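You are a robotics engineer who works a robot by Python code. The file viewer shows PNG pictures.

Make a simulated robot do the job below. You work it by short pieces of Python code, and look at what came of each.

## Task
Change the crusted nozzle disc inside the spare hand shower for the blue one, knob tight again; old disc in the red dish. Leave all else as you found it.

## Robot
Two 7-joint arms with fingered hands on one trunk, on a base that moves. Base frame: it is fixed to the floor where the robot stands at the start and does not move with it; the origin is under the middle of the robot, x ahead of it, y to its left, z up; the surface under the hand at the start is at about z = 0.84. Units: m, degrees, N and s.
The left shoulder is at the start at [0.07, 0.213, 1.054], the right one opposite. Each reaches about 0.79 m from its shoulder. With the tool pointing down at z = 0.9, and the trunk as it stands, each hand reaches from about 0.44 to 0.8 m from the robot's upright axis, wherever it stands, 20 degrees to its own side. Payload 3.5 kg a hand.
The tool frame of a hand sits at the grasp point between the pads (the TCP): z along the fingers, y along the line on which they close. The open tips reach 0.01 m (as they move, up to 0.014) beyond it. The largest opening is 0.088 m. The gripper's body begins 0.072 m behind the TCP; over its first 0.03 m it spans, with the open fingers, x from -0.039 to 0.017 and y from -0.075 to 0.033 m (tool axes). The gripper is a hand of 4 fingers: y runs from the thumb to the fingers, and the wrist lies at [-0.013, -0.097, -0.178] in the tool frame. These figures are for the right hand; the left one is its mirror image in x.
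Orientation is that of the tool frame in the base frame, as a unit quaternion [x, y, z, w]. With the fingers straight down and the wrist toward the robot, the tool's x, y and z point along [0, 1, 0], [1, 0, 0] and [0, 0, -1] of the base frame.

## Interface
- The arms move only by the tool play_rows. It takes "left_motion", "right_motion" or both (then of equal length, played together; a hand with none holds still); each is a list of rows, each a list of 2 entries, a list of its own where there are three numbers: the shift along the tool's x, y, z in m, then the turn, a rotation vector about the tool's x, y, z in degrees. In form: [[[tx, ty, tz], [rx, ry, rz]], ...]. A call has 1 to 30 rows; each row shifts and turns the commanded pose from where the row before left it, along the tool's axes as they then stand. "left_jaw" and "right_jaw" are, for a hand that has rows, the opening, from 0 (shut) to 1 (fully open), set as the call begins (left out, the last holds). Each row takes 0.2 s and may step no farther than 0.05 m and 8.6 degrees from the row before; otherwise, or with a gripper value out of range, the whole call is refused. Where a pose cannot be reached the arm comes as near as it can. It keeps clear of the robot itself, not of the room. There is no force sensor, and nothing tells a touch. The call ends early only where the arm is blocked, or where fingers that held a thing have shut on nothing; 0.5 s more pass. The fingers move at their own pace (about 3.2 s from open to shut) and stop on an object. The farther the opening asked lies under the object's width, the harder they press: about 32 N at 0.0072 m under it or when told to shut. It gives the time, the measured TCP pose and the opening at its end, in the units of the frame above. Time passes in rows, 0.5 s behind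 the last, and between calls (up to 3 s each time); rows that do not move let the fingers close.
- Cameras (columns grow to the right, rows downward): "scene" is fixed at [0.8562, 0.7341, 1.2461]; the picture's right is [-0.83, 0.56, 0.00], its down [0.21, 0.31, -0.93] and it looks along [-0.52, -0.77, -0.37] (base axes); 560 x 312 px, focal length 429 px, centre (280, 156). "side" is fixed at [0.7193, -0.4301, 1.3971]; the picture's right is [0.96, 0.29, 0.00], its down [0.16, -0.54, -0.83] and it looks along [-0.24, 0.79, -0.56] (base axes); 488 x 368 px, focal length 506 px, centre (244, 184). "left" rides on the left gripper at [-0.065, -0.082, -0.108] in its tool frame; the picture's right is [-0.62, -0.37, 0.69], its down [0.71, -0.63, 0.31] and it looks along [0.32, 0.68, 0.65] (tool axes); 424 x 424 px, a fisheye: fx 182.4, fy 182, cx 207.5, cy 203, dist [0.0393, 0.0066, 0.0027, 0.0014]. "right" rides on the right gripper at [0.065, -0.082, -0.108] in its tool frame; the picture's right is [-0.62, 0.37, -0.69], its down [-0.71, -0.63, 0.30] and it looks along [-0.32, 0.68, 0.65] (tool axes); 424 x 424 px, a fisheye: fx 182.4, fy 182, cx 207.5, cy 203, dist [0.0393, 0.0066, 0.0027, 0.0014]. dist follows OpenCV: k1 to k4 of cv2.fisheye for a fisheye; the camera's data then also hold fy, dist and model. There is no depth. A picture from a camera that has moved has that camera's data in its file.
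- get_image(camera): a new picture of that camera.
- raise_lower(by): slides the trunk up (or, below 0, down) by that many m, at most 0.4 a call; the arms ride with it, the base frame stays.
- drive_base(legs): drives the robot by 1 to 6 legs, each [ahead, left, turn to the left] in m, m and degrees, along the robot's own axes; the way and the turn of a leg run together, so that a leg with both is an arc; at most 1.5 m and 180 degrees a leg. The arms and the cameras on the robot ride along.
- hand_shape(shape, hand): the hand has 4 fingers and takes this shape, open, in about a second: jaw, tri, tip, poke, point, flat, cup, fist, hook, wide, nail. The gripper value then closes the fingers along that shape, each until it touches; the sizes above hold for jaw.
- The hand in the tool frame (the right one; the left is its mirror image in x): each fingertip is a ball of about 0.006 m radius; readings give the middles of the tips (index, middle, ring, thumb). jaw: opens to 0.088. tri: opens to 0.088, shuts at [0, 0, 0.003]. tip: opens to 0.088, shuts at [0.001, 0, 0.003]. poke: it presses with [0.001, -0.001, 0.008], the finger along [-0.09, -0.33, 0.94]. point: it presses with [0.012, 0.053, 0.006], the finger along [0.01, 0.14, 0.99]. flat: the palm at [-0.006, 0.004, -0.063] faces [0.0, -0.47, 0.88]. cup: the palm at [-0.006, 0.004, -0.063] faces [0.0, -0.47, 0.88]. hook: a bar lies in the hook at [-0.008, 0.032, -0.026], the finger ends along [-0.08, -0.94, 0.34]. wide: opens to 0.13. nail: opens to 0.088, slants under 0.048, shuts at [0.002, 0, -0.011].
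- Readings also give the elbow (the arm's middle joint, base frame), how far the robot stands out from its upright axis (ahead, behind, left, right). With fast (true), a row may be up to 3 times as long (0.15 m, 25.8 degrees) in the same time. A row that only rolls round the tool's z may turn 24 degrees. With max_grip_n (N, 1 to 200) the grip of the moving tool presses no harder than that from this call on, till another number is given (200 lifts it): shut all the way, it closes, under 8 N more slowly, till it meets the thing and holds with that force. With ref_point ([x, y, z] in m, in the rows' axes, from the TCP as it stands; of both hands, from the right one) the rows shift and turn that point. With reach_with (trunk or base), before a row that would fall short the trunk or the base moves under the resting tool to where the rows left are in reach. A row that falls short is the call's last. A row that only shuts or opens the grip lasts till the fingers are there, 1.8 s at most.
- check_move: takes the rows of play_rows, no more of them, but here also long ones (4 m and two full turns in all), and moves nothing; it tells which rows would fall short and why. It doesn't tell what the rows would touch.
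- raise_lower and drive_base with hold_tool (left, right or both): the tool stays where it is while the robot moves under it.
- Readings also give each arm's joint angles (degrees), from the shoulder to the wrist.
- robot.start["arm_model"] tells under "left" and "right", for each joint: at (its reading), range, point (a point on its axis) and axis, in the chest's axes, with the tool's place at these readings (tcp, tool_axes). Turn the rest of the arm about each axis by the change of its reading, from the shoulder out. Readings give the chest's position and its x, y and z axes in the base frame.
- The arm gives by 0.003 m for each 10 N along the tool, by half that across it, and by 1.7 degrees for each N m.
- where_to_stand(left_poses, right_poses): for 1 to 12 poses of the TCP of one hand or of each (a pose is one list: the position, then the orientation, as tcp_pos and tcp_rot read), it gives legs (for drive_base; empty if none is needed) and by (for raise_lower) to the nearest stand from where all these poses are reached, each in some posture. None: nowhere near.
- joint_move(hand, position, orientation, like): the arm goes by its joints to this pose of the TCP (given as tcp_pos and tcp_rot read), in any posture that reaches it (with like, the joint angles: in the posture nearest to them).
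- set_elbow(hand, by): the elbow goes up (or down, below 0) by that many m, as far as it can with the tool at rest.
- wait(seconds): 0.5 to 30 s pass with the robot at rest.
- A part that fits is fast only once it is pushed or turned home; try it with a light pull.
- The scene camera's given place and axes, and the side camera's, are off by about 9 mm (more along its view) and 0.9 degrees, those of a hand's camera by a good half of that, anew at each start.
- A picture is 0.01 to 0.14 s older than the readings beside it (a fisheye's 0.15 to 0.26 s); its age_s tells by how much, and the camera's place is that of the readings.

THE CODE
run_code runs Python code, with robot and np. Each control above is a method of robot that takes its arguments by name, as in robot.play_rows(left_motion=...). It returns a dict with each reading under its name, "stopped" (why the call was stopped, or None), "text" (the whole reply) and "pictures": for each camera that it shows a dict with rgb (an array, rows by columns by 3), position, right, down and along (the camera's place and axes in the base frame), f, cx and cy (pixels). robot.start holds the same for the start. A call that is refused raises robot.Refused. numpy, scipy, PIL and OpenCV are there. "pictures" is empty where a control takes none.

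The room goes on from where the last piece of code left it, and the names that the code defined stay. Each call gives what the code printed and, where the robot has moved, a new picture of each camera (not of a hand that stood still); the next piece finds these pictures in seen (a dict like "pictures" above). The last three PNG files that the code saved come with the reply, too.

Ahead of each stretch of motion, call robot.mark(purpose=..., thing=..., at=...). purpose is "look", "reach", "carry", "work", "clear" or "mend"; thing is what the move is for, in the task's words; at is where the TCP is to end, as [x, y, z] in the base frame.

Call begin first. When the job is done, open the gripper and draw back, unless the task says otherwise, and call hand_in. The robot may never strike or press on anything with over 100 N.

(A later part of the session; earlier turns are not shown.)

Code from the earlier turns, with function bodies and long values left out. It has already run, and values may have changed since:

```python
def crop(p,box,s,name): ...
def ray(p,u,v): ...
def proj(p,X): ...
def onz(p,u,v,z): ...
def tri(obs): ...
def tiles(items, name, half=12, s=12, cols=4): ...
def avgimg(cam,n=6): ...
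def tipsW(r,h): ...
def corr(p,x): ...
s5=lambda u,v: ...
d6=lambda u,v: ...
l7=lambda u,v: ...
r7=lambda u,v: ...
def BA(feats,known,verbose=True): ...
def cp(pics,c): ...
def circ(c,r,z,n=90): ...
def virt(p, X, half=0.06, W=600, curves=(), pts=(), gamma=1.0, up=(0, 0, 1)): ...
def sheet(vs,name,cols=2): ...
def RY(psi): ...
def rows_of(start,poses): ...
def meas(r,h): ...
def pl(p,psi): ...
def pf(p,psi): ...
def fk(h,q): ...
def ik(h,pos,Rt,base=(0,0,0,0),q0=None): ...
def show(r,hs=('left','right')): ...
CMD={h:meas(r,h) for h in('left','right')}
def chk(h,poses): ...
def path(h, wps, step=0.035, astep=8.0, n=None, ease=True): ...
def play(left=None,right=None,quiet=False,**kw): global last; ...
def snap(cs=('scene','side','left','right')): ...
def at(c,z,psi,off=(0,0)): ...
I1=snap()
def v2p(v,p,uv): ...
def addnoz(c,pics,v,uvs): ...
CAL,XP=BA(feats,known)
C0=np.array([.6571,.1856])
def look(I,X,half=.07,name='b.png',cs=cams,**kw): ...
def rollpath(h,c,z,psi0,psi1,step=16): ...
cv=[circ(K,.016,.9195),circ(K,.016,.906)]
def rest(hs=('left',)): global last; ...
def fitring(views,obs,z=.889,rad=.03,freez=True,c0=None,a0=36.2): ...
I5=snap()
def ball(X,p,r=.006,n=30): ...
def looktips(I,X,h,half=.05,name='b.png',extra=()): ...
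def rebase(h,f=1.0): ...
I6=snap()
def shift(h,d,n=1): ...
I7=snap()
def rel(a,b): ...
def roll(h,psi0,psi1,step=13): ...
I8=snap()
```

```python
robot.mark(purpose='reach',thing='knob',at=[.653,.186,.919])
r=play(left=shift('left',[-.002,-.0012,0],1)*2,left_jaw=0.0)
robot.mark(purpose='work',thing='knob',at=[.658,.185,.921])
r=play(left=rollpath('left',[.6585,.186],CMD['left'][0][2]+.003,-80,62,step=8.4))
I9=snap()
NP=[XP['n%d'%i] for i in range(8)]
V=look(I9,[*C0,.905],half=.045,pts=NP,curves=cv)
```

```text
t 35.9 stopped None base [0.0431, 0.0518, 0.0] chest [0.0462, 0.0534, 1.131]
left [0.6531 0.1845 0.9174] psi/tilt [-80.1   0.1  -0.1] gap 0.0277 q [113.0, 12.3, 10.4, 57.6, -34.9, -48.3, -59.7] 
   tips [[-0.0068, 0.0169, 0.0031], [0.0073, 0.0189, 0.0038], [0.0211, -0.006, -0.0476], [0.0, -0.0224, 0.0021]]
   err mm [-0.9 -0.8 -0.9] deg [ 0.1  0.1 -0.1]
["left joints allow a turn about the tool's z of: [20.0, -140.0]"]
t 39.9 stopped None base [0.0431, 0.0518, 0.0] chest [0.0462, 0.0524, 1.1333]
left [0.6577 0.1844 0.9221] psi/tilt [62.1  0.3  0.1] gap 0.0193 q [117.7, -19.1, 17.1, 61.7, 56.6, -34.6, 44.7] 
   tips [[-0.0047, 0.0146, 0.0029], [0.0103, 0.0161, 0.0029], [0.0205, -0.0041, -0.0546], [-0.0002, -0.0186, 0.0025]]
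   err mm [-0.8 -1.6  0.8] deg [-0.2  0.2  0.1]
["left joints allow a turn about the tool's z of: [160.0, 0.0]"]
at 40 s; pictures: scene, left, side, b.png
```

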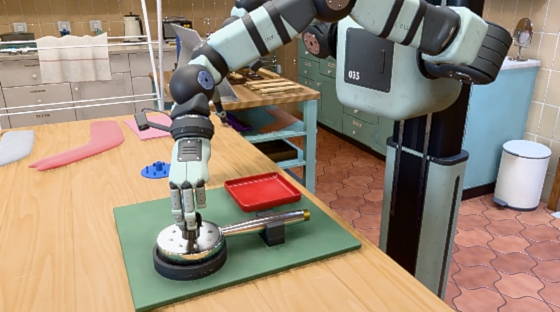

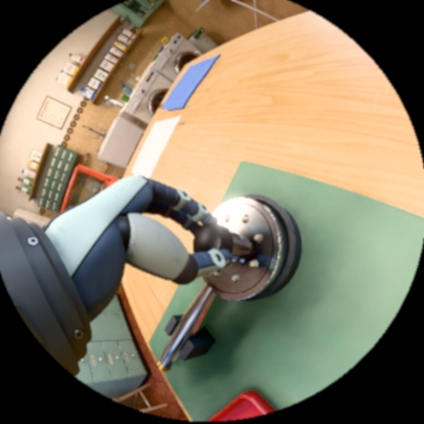

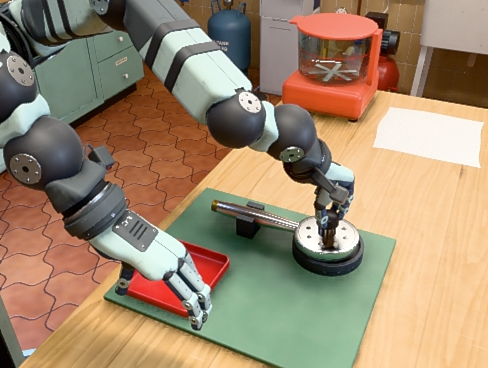

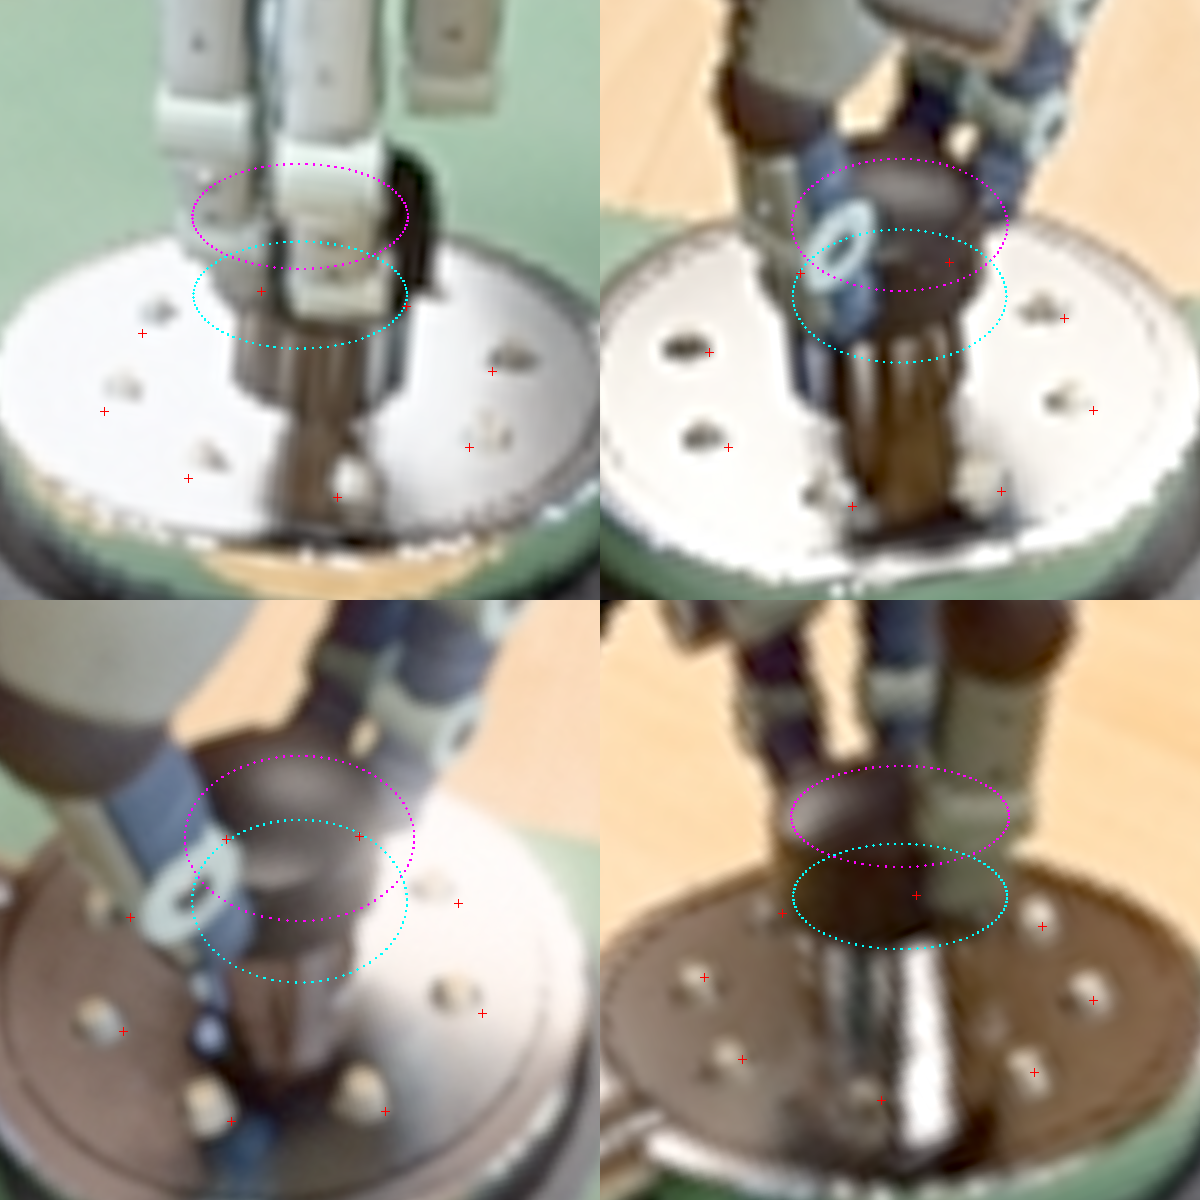

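```python
def back_and_grip(z,c=(.654,.186),psi0=62,psi1=-80):
    robot.mark(purpose='reach',thing='knob',at=[c[0],c[1],z])
    play(left=[at([c[0]+.002,c[1]+.0005],z,psi0)],quiet=True)
    play(left=path('left',[at([c[0],c[1]],z,psi0)],n=3),left_jaw=.46,quiet=True)
    play(left=roll('left',psi0,psi1),quiet=True)
    I=snap()
    play(left=[CMD['left']],left_jaw=0.0)
    return I
I10a=back_and_grip(.9188)
robot.mark(purpose='work',thing='knob',at=[.656,.186,.922])
r=play(left=rollpath('left',[.6562,.1865],.9218,-80,62,step=8.4))
I10=snap()
V=look(I10a,[*C0,.905],half=.045,pts=NP,curves=cv,name='a.png')
V=look(I10,[*C0,.905],half=.045,pts=NP,curves=cv)
```

```text
["left joints allow a turn about the tool's z of: [160.0, 0.0]"]
["left joints allow a turn about the tool's z of: [160.0, 0.0]"]
["left joints allow a turn about the tool's z of: [20.0, -140.0]"]
t 48.0 stopped None base [0.0431, 0.0518, 0.0] chest [0.0458, 0.0526, 1.1321]
left [0.6535 0.1843 0.9201] psi/tilt [-80.1  -0.1  -0.4] gap 0.0241 q [112.6, 12.6, 11.0, 56.9, -34.7, -48.9, -59.6] 
   tips [[-0.0068, 0.0168, 0.0033], [0.0082, 0.0183, 0.0031], [0.0218, -0.006, -0.051], [-0.0007, -0.0201, 0.0022]]
   err mm [-0.5 -1.7  1.3] deg [-0.1  0.3 -0.1]
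["left joints allow a turn about the tool's z of: [20.0, -140.0]"]
t 52.1 stopped None base [0.0431, 0.0518, 0.0] chest [0.0483, 0.0528, 1.1312]
left [0.6552 0.1853 0.9215] psi/tilt [62.1 -0.1  0.1] gap 0.0216 q [117.9, -19.2, 17.5, 62.1, 57.2, -34.4, 44.6] 
   tips [[-0.0076, 0.016, 0.0032], [0.0082, 0.0183, 0.0031], [0.0209, -0.0025, -0.0557], [0.0008, -0.0199, 0.0022]]
   err mm [-1.  -1.2 -0.3] deg [0.1 0.1 0.1]
["left joints allow a turn about the tool's z of: [160.0, 0.0]"]
at 52 s; pictures: scene, side, a.png, b.png
```

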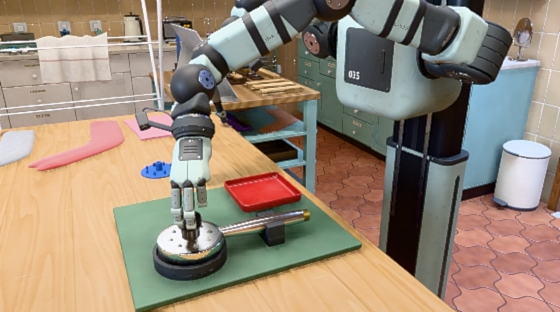

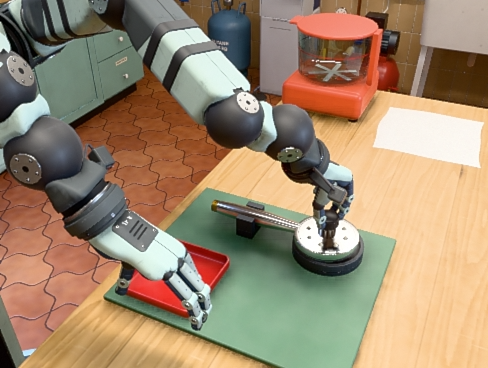

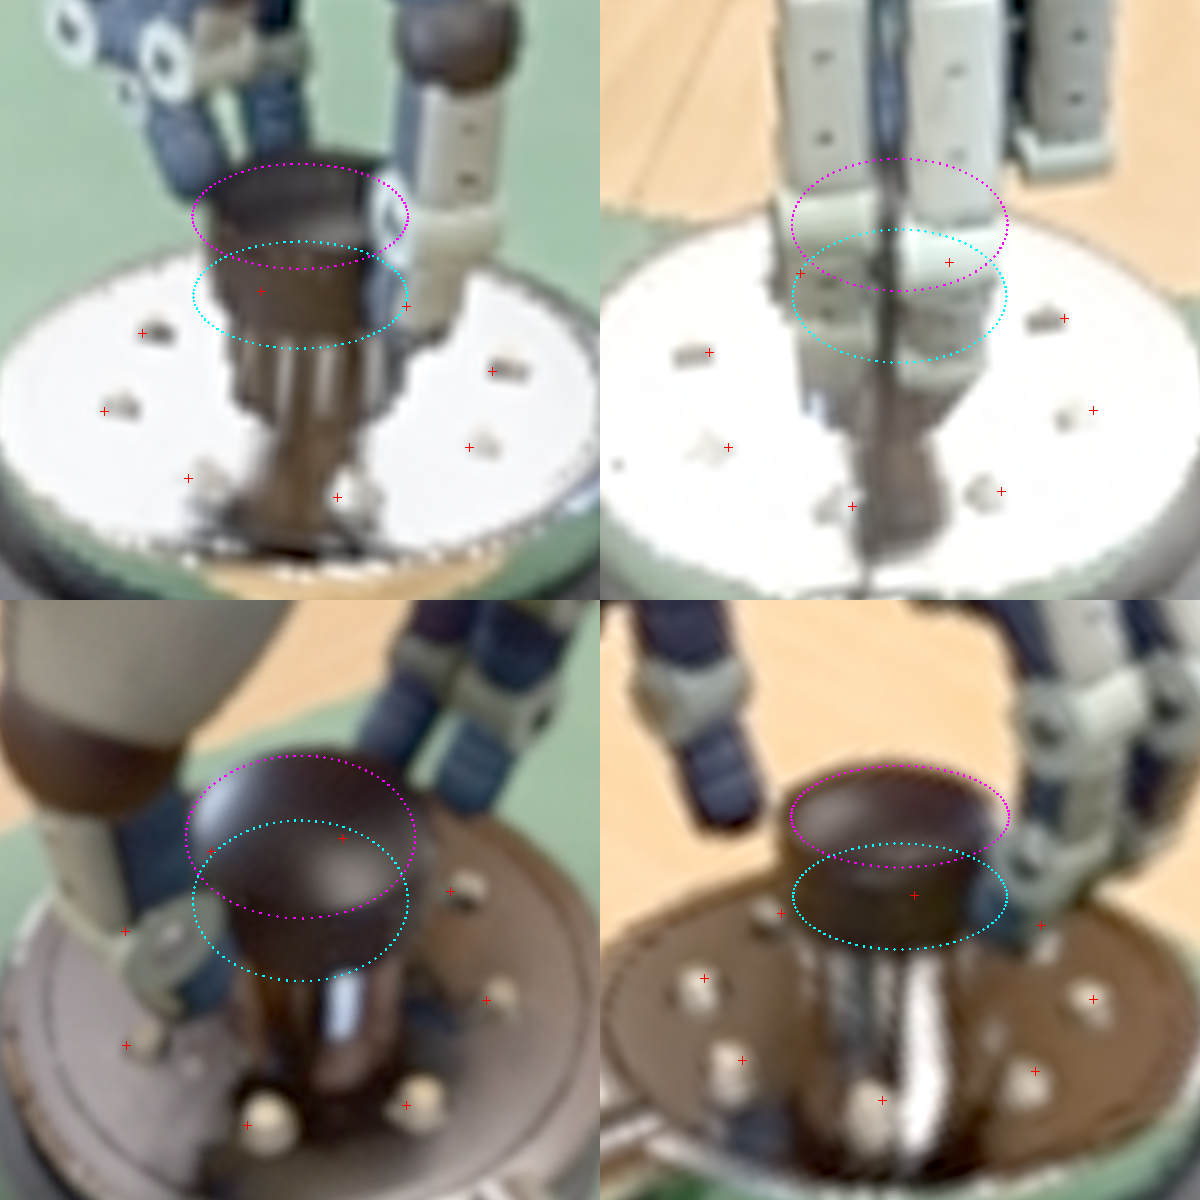

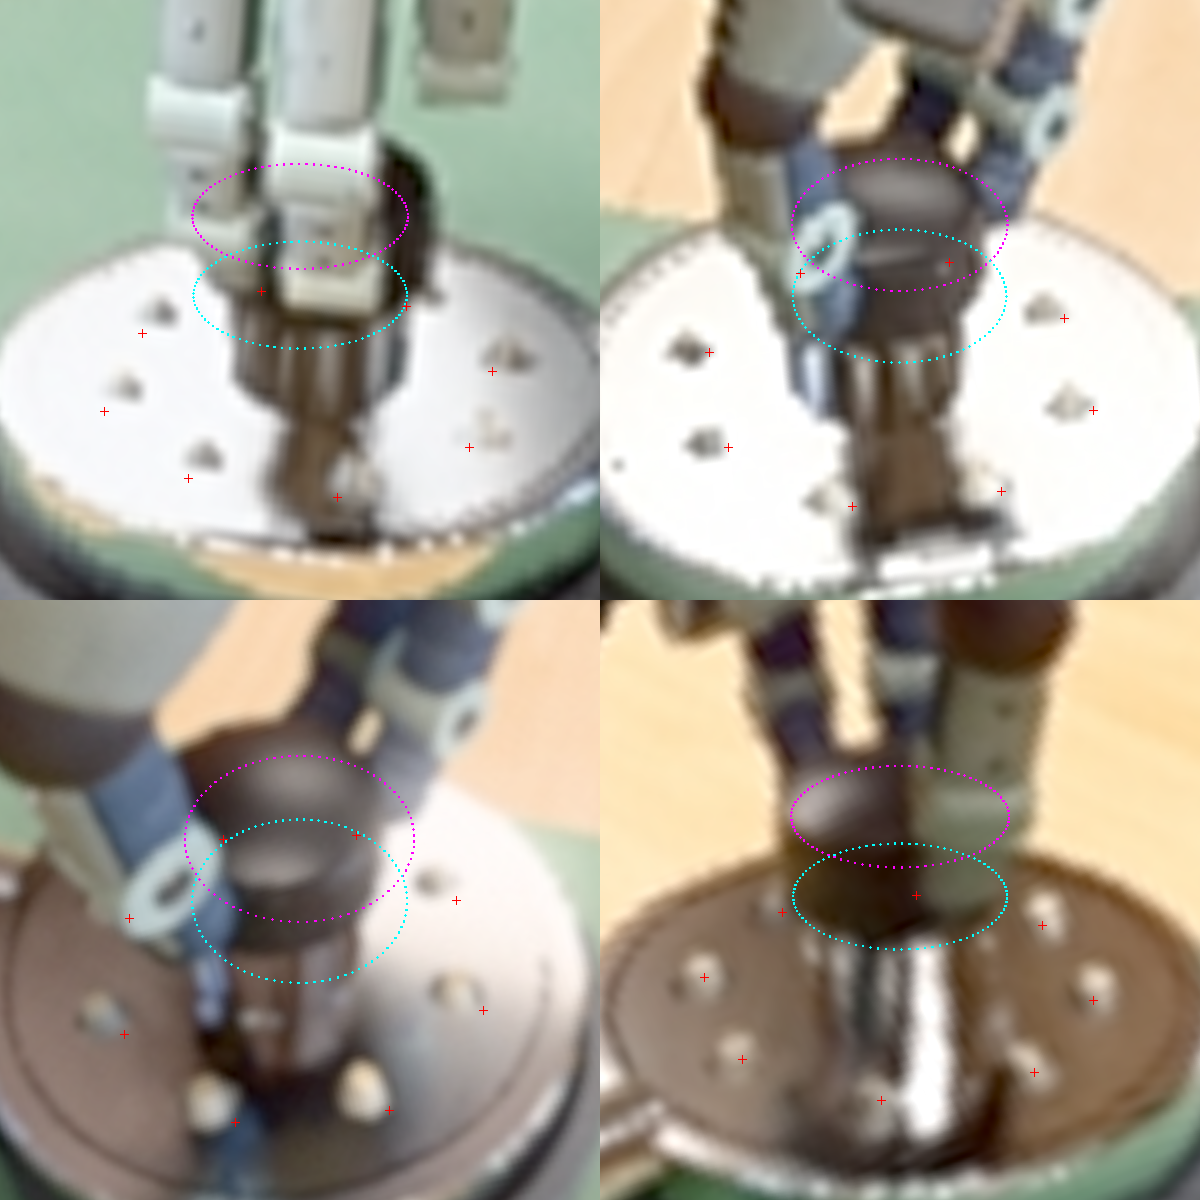

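```python
seq=[(I1,(.6571,.1856)),(I5,(.6542,.1852)),(I8,(.6541,.1858)),(I10a,(.6542,.1852))]
vv=[]
for c in('scene','right'):
    for I,cc in seq:
        vv.append(virt(cp(I,c),[*cc,.905],.03,W=350,gamma=.5,curves=[circ(cc,.016,.9195,40),circ(cc,.016,.906,40)]))
sheet(vv,'a.png',cols=4)
for I,cc in seq:
    v=virt(cp(I,'scene'),[*cc,.905],.03,W=600); g=v['rgb'].astype(float)[:,250:290,1].mean(1)
    print(np.round(g[50:130:6]), np.round(v['rgb'].astype(float)[320:400:6,200:340].mean((1,2))))
```

```text
[173. 174. 177. 177. 171. 160. 134. 106.  79.  58.  49.  45.  48.  53.] [42. 43. 43. 43. 43. 43. 42. 43. 46. 50. 55. 60. 62. 63.]
[105. 107. 104.  94.  82.  66.  54.  46.  37.  32.  31.  32.  35.  38.] [30. 30. 31. 31. 31. 30. 31. 36. 44. 54. 63. 68. 69. 68.]
[75. 70. 64. 58. 53. 45. 40. 36. 32. 32. 33. 36. 39. 40.] [35. 35. 35. 36. 36. 36. 38. 41. 47. 53. 57. 59. 60. 60.]
[46. 43. 41. 38. 36. 33. 29. 27. 26. 27. 30. 32. 33. 34.] [37. 37. 37. 36. 37. 39. 43. 50. 58. 66. 73. 76. 76. 74.]
at 52 s; pictures: a.png
```

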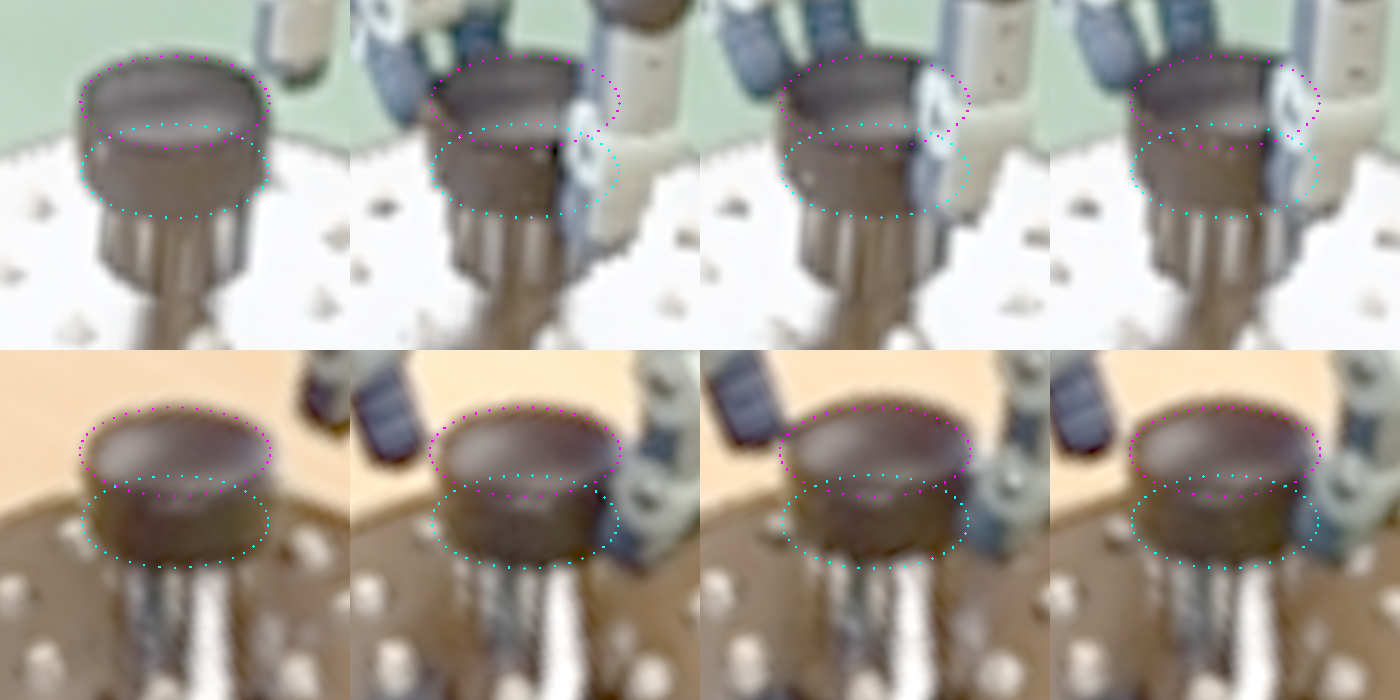

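```python
I11a=back_and_grip(.9188,psi1=-94)
robot.mark(purpose='work',thing='knob',at=[.656,.186,.922])
r=play(left=rollpath('left',[.6562,.1865],.9215,-94,62,step=8.4))
I11=snap()
V=look(I11,[*C0,.905],half=.045,pts=NP,curves=cv)
```

```text
["left joints allow a turn about the tool's z of: [160.0, 0.0]"]
["left joints allow a turn about the tool's z of: [160.0, 0.0]"]
["left joints allow a turn about the tool's z of: [10.0, -160.0]"]
t 60.8 stopped None base [0.0431, 0.0518, 0.0] chest [0.0451, 0.0525, 1.132]
left [0.6528 0.185  0.9188] psi/tilt [-94.2   0.1  -0. ] gap 0.021 q [104.2, 12.9, 18.4, 42.0, -38.7, -65.2, -65.6] 
   tips [[-0.007, 0.0173, 0.0028], [0.0073, 0.0193, 0.0033], [0.021, -0.0059, -0.0506], [0.0004, -0.0187, 0.0013]]
   err mm [-1.2 -1.   0. ] deg [ 0.1 -0.  -0.2]
["left joints allow a turn about the tool's z of: [10.0, -160.0]"]
t 65.3 stopped None base [0.0431, 0.0518, 0.0] chest [0.0469, 0.053, 1.1321]
left [0.6554 0.1851 0.9216] psi/tilt [62.3  0.   0. ] gap 0.0201 q [118.3, -19.4, 16.8, 63.0, 56.1, -34.6, 45.8] 
   tips [[-0.007, 0.0173, 0.0028], [0.0057, 0.0193, 0.0032], [0.0209, -0.0043, -0.0557], [0.0004, -0.0187, 0.0013]]
   err mm [-0.8 -1.4  0.1] deg [0.  0.  0.3]
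["left joints allow a turn about the tool's z of: [160.0, 0.0]"]
at 65 s; pictures: scene, side, b.png
```

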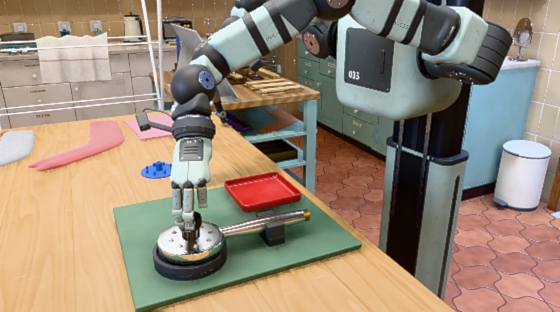

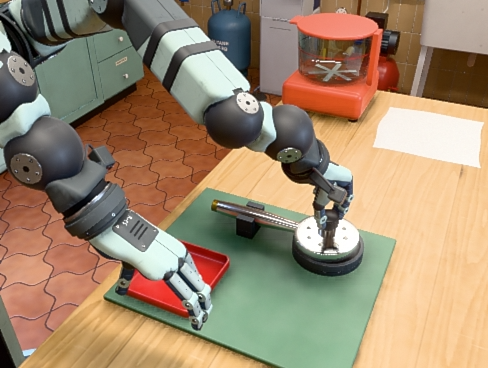

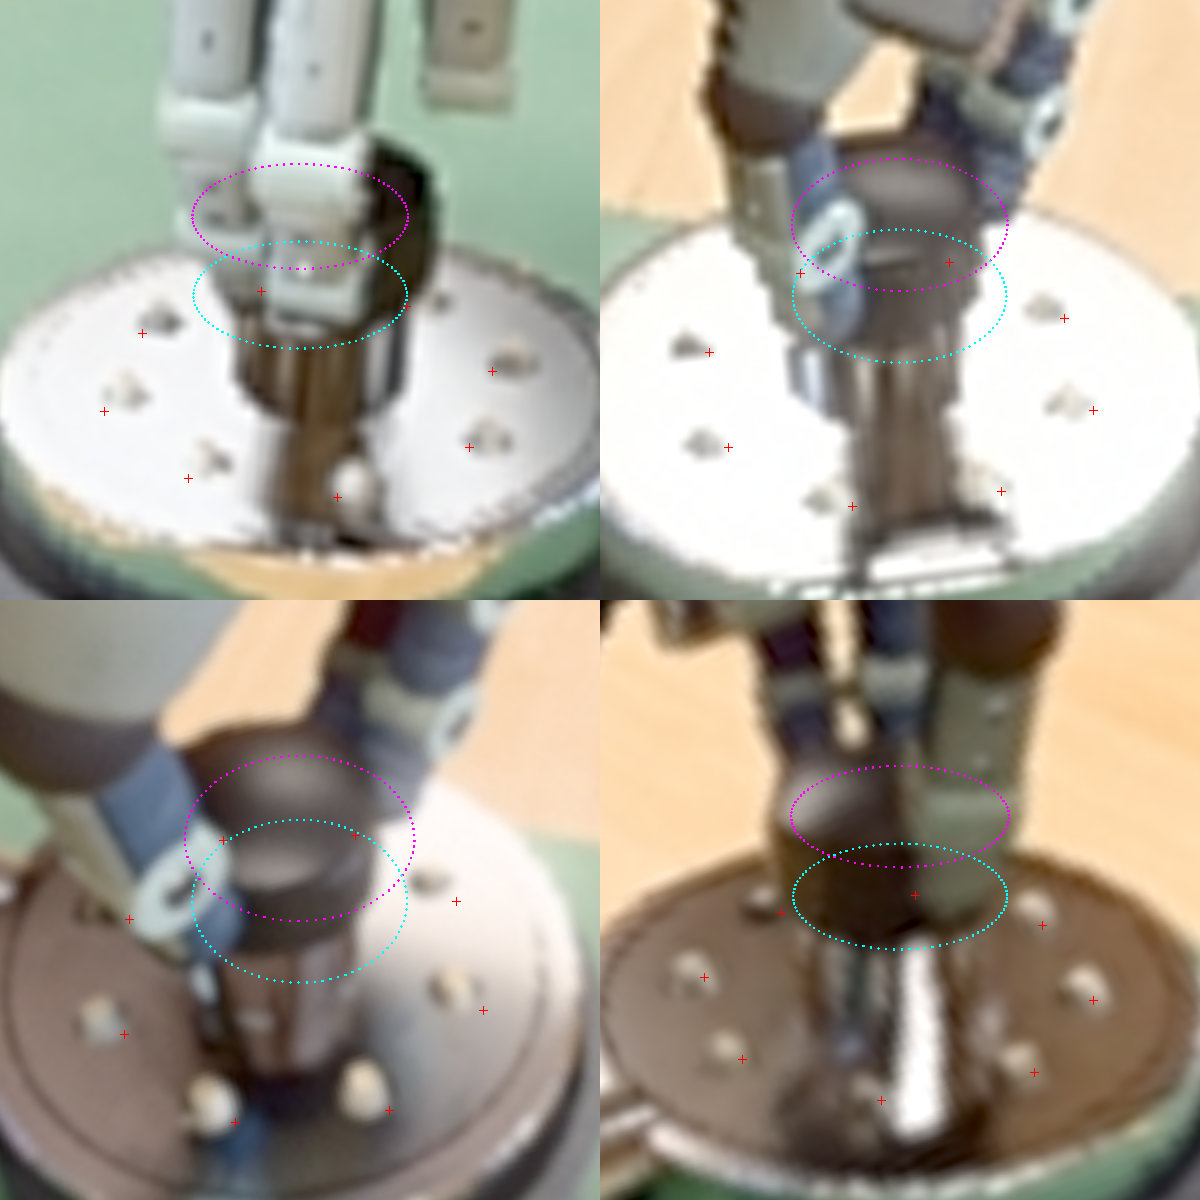

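```python
I12a=back_and_grip(.9192,psi1=-94)
robot.mark(purpose='work',thing='knob',at=[.656,.186,.922])
r=play(left=rollpath('left',[.6562,.1865],.9219,-94,62,step=8.4))
I12=snap()
V=look(I12,[*C0,.905],half=.045,pts=NP,curves=cv)
```

```text
["left joints allow a turn about the tool's z of: [160.0, 0.0]"]
["left joints allow a turn about the tool's z of: [160.0, 0.0]"]
["left joints allow a turn about the tool's z of: [10.0, -150.0]"]
t 73.7 stopped None base [0.0431, 0.0518, 0.0] chest [0.0468, 0.0533, 1.1315]
left [0.6519 0.187  0.9191] psi/tilt [-94.1   0.    0. ] gap 0.0264 q [104.2, 12.9, 18.0, 41.7, -39.8, -65.1, -64.7] 
   tips [[-0.0068, 0.0162, 0.0031], [0.008, 0.0184, 0.0013], [0.0215, -0.0061, -0.0492], [-0.0011, -0.0207, 0.0022]]
   err mm [-2.1  1.  -0.1] deg [ 0.   0.  -0.1]
["left joints allow a turn about the tool's z of: [10.0, -150.0]"]
t 78.1 stopped None base [0.0431, 0.0518, 0.0] chest [0.047, 0.0518, 1.1328]
left [0.6545 0.1858 0.922 ] psi/tilt [62.  -0.1  0. ] gap 0.0193 q [118.6, -19.7, 16.2, 63.6, 54.9, -34.8, 46.5] 
   tips [[-0.0108, 0.0137, 0.0031], [0.0026, 0.0182, 0.0036], [0.021, -0.0025, -0.0555], [-0.0014, -0.0196, 0.0014]]
   err mm [-1.7 -0.7  0.1] deg [ 0.1 -0.  -0. ]
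["left joints allow a turn about the tool's z of: [160.0, 0.0]"]
at 78 s; pictures: scene, side, b.png
```

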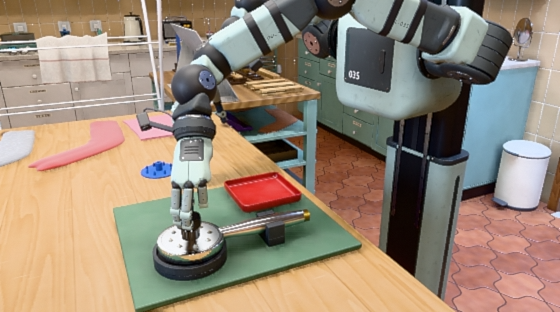

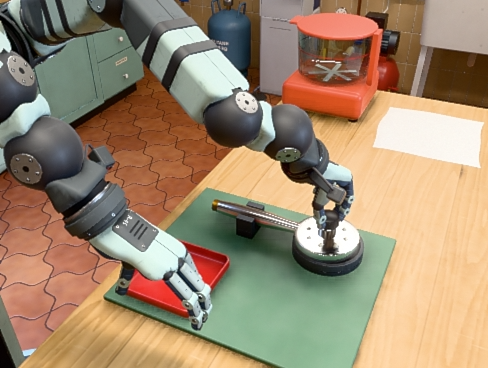

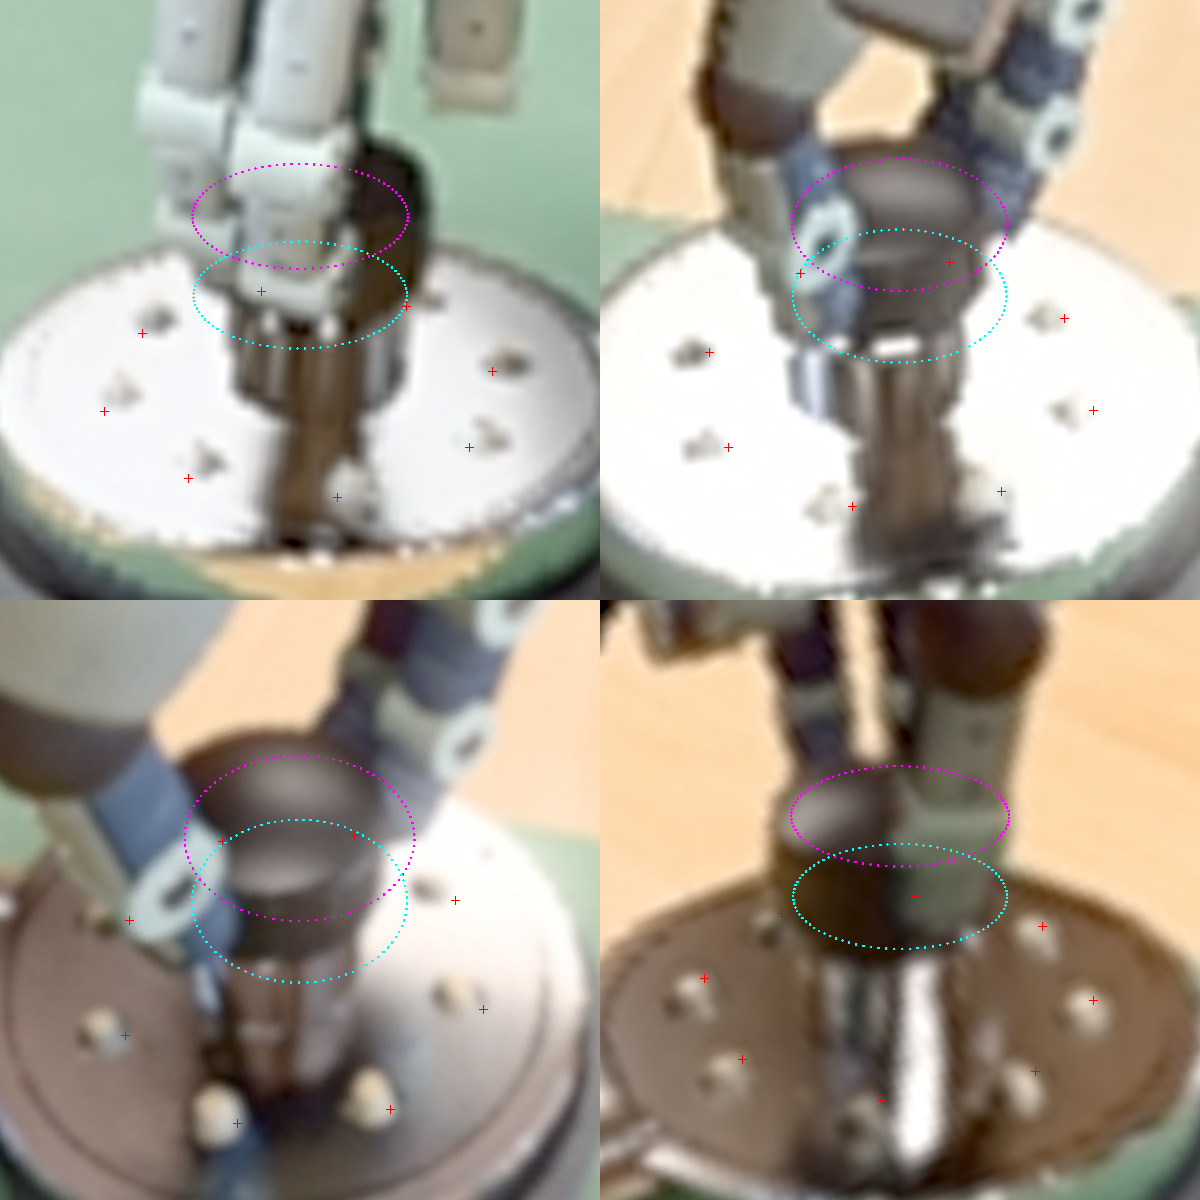

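```python
robot.mark(purpose='work',thing='knob',at=[.656,.186,.925])
r=play(left=shift('left',[0,0.0005,.003],2))
I13=snap()
V=look(I13,[*C0,.905],half=.045,pts=NP,curves=cv)
```

```text
t 78.6 stopped None base [0.0431, 0.0518, 0.0] chest [0.0468, 0.0517, 1.1327]
left [0.6546 0.1848 0.922 ] psi/tilt [62.  -0.2  0.2] gap 0.0192 q [118.6, -19.9, 15.9, 63.3, 55.0, -35.2, 46.3] 
   tips [[-0.0108, 0.0137, 0.0031], [0.0026, 0.0182, 0.0036], [0.021, -0.0025, -0.0555], [-0.0025, -0.0192, 0.0025]]
   err mm [-1.6 -2.2 -2.9] deg [ 0.3  0.1 -0. ]
["left joints allow a turn about the tool's z of: [160.0, 0.0]"]
at 79 s; pictures: scene, side, b.png
```

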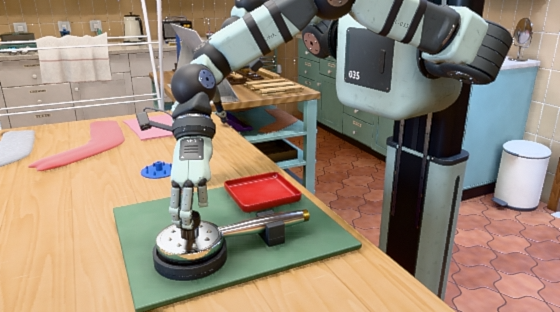

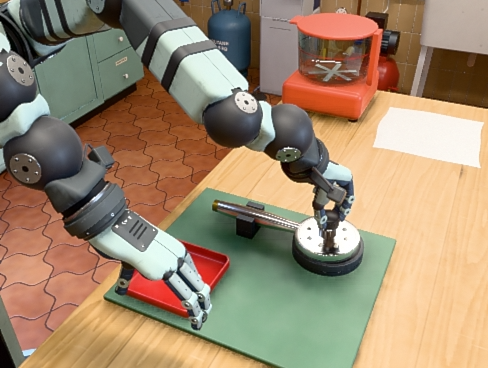

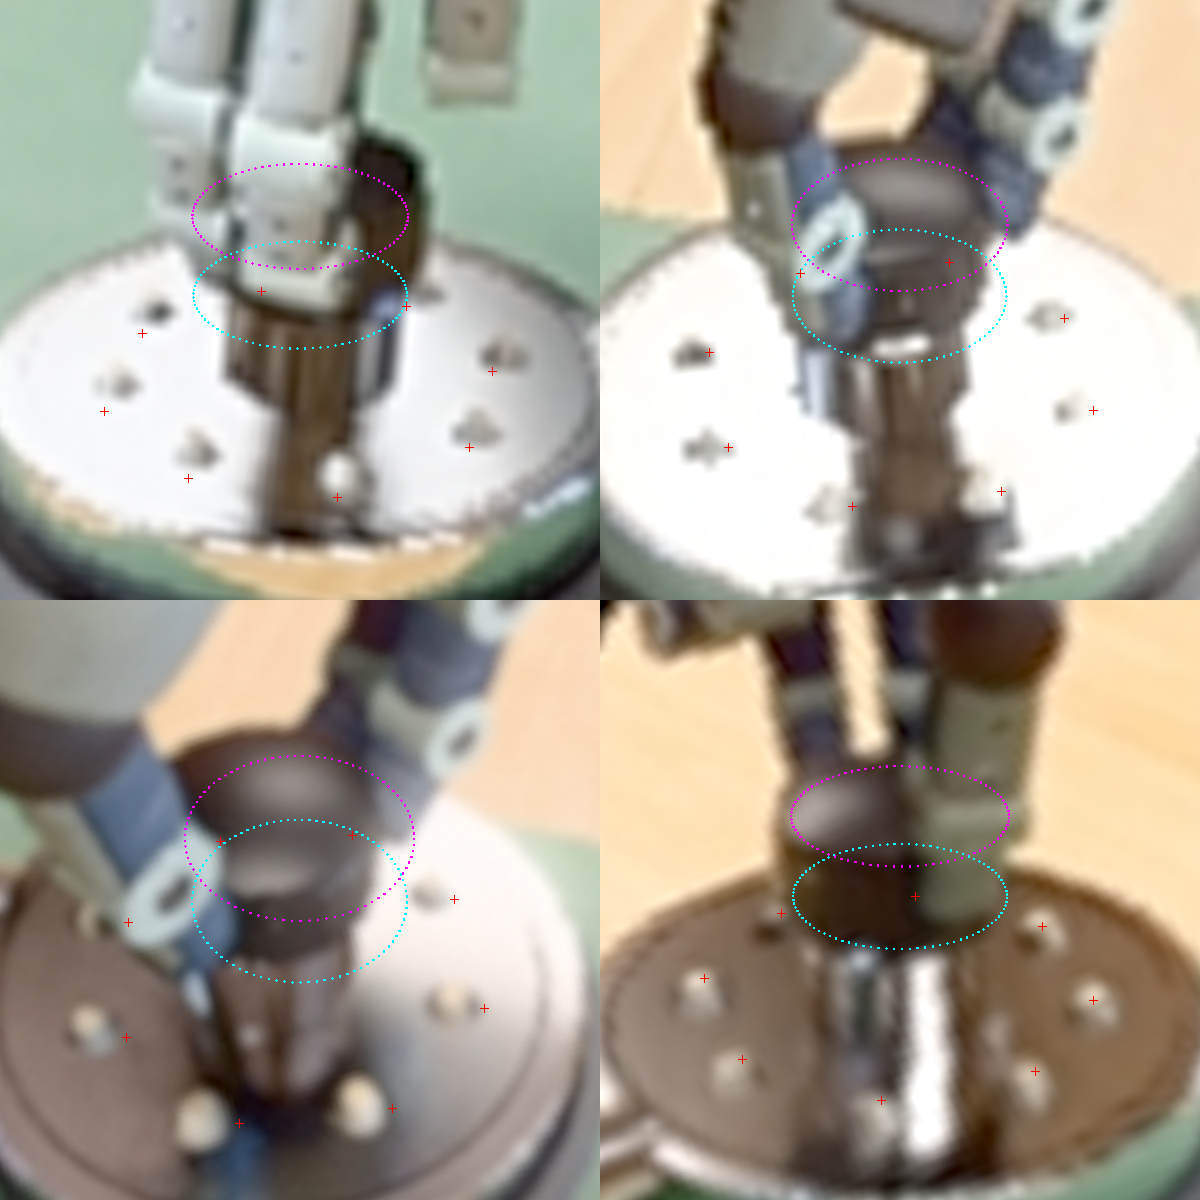

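```python
rest()
I13=snap()
V=look(I13,[*C0,.905],half=.045,pts=NP,curves=cv)
```

```text
t 79.3 stopped None base [0.0431, 0.0518, 0.0] chest [0.0467, 0.0516, 1.1328]
left [0.6548 0.1848 0.9222] psi/tilt [62.  -0.2  0.2] gap 0.0191 q [118.6, -19.9, 15.9, 63.3, 54.9, -35.2, 46.3] 
   tips [[-0.0119, 0.0149, 0.0028], [0.0029, 0.0166, 0.0025], [0.021, -0.0025, -0.0555], [-0.0036, -0.0205, 0.0019]]
   err mm [-1.4 -2.2 -2.7]
at 79 s; pictures: scene, side, b.png
```

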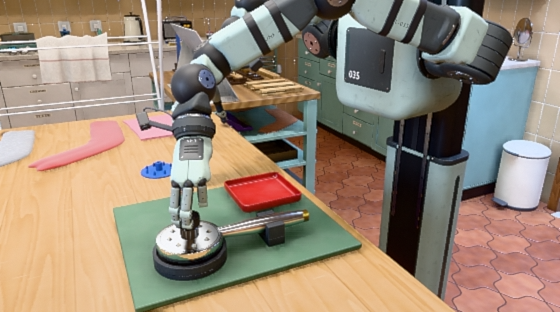

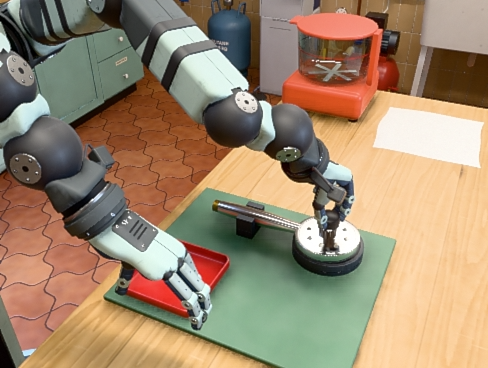

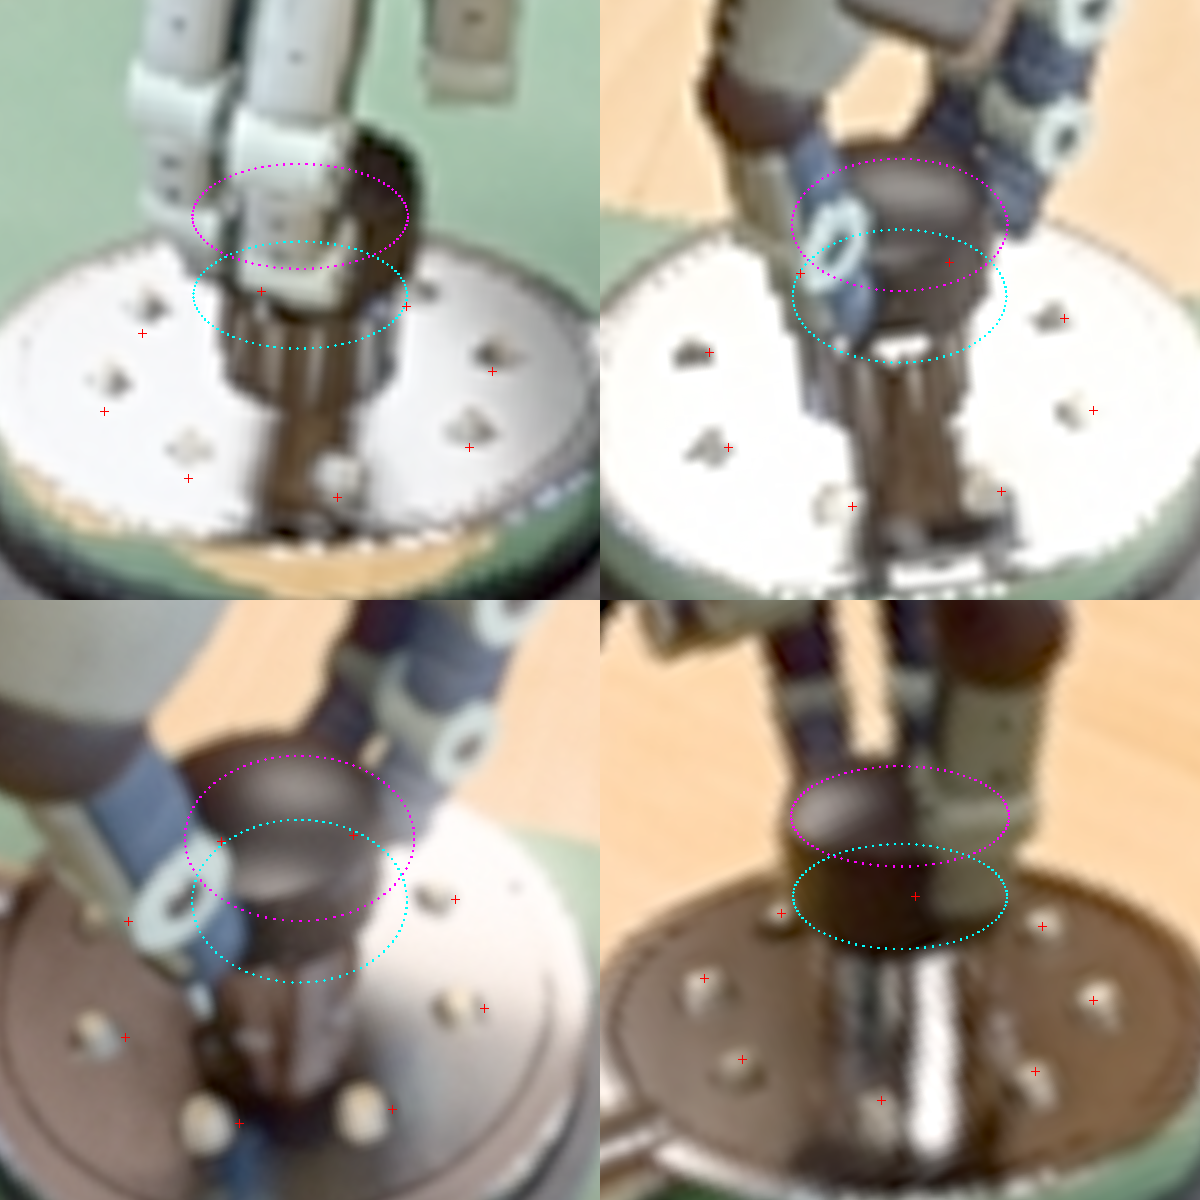

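```python
robot.mark(purpose='reach',thing='knob',at=[.654,.186,.92])
play(left=[at([.6555,.187],.9200,62)])
play(left=path('left',[at([.655,.186],.9196,62)],n=3),left_jaw=.46)
play(left=roll('left',62,-94))
I14a=snap()
V=look(I14a,[*C0,.905],half=.045,pts=NP,curves=cv)
```

```text
t 79.8 stopped None base [0.0431, 0.0518, 0.0] chest [0.0466, 0.0518, 1.1329]
left [0.6548 0.1851 0.9216] psi/tilt [62.  -0.3 -0.1] gap 0.0191 q [118.4, -19.8, 16.0, 63.4, 54.9, -34.8, 46.5] 
   tips [[-0.0119, 0.0149, 0.0028], [0.0029, 0.0166, 0.0025], [0.021, -0.0025, -0.0555], [-0.0036, -0.0205, 0.0019]]
   err mm [-0.7 -1.9  1.6] deg [ 0.2 -0.2 -0. ]
["left joints allow a turn about the tool's z of: [160.0, 0.0]"]
t 82.4 stopped None base [0.0431, 0.0518, 0.0] chest [0.0457, 0.0527, 1.1319]
left [0.6541 0.1845 0.9186] psi/tilt [62.  -0.1  0.1] gap 0.0422 q [118.2, -19.8, 16.0, 63.5, 54.9, -34.7, 46.7] 
   tips [[-0.0079, 0.0269, 0.0033], [0.0075, 0.0269, 0.0026], [0.0213, -0.0059, -0.0466], [0.0003, -0.027, 0.0029]]
   err mm [-0.9 -1.5 -1. ] deg [ 0.1  0.1 -0. ]
["left joints allow a turn about the tool's z of: [160.0, 0.0]"]
t 86.2 stopped None base [0.0431, 0.0518, 0.0] chest [0.0456, 0.0532, 1.1323]
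left [0.6539 0.1842 0.9199] psi/tilt [-93.9  -0.2   0. ] gap 0.0422 q [103.4, 12.8, 18.2, 40.4, -40.8, -65.4, -63.6] 
   tips [[-0.0082, 0.0263, 0.0033], [0.0075, 0.0269, 0.0026], [0.0213, -0.0059, -0.0466], [0.0003, -0.027, 0.0029]]
   err mm [-1.1 -1.8  0.3] deg [-0.2  0.   0.1]
["left joints allow a turn about the tool's z of: [10.0, -150.0]"]
at 86 s; pictures: scene, left, side, b.png
```

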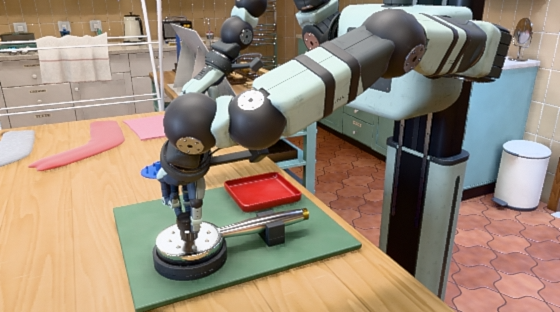

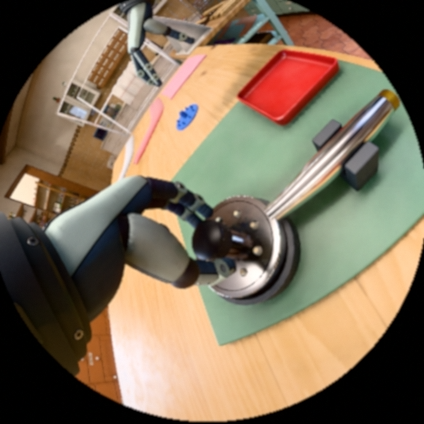

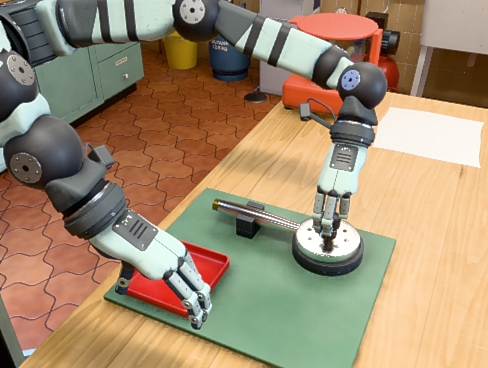

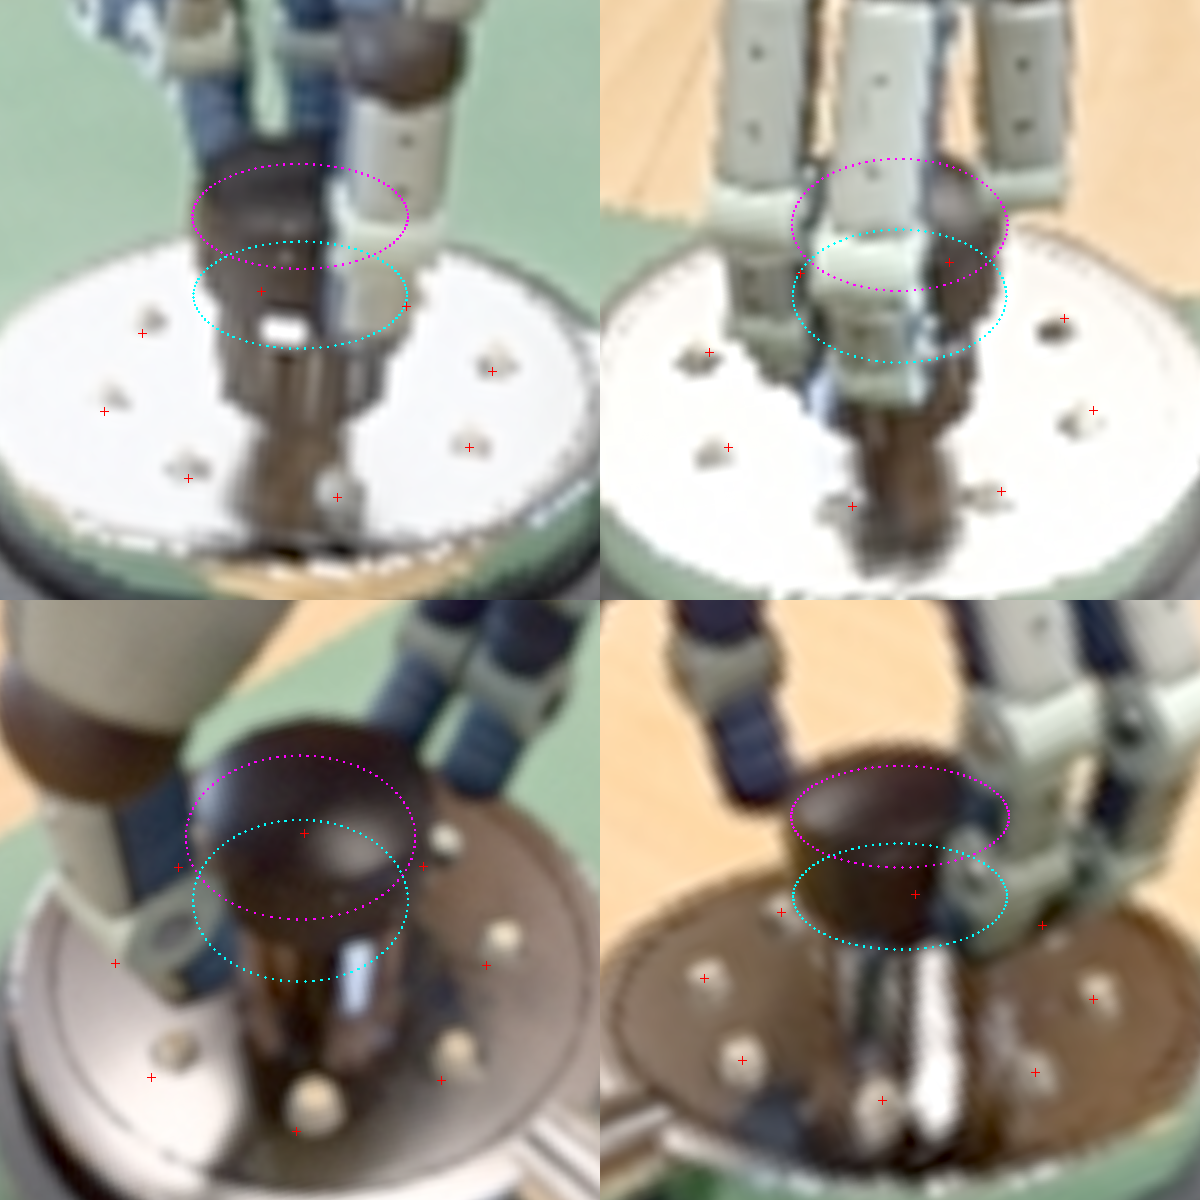

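```python
robot.mark(purpose='reach',thing='knob',at=[.6555,.1835,.92])
r=play(left=shift('left',[.0012,-.001,0],1)*4,left_jaw=0.0,max_grip_n=20)
robot.mark(purpose='work',thing='knob',at=[.657,.185,.923])
r=play(left=rollpath('left',[.658,.1858],.9228,-94,60,step=8.4))
I14=snap()
V=look(I14,[*C0,.905],half=.045,pts=NP,curves=cv)
```

```text
t 87.6 stopped None base [0.0431, 0.0518, 0.0] chest [0.0457, 0.0532, 1.1323]
left [0.6557 0.1841 0.9183] psi/tilt [-93.9  -0.2   0. ] gap 0.0273 q [102.9, 12.6, 18.9, 39.5, -40.3, -66.0, -63.7] 
   tips [[-0.0068, 0.0182, 0.0037], [0.0068, 0.0196, 0.003], [0.0212, -0.0062, -0.0468], [0.0001, -0.0207, 0.0018]]
   err mm [-0.5 -0.9 -1.3] deg [-0.2  0.   0.1]
["left joints allow a turn about the tool's z of: [10.0, -150.0]"]
t 92.1 stopped None base [0.0431, 0.0518, 0.0] chest [0.0465, 0.0523, 1.1314]
left [0.6577 0.1831 0.9215] psi/tilt [60.2 -0.3 -0.2] gap 0.0227 q [118.5, -18.7, 18.3, 63.6, 56.3, -32.6, 44.2] 
   tips [[-0.0068, 0.0182, 0.0037], [0.0076, 0.0182, 0.0034], [0.021, -0.0037, -0.0549], [-0.0001, -0.0206, 0.0015]]
   err mm [-0.3 -2.7 -1.3] deg [ 0.2 -0.3  0.2]
["left joints allow a turn about the tool's z of: [170.0, 0.0]"]
at 92 s; pictures: scene, left, side, b.png
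```

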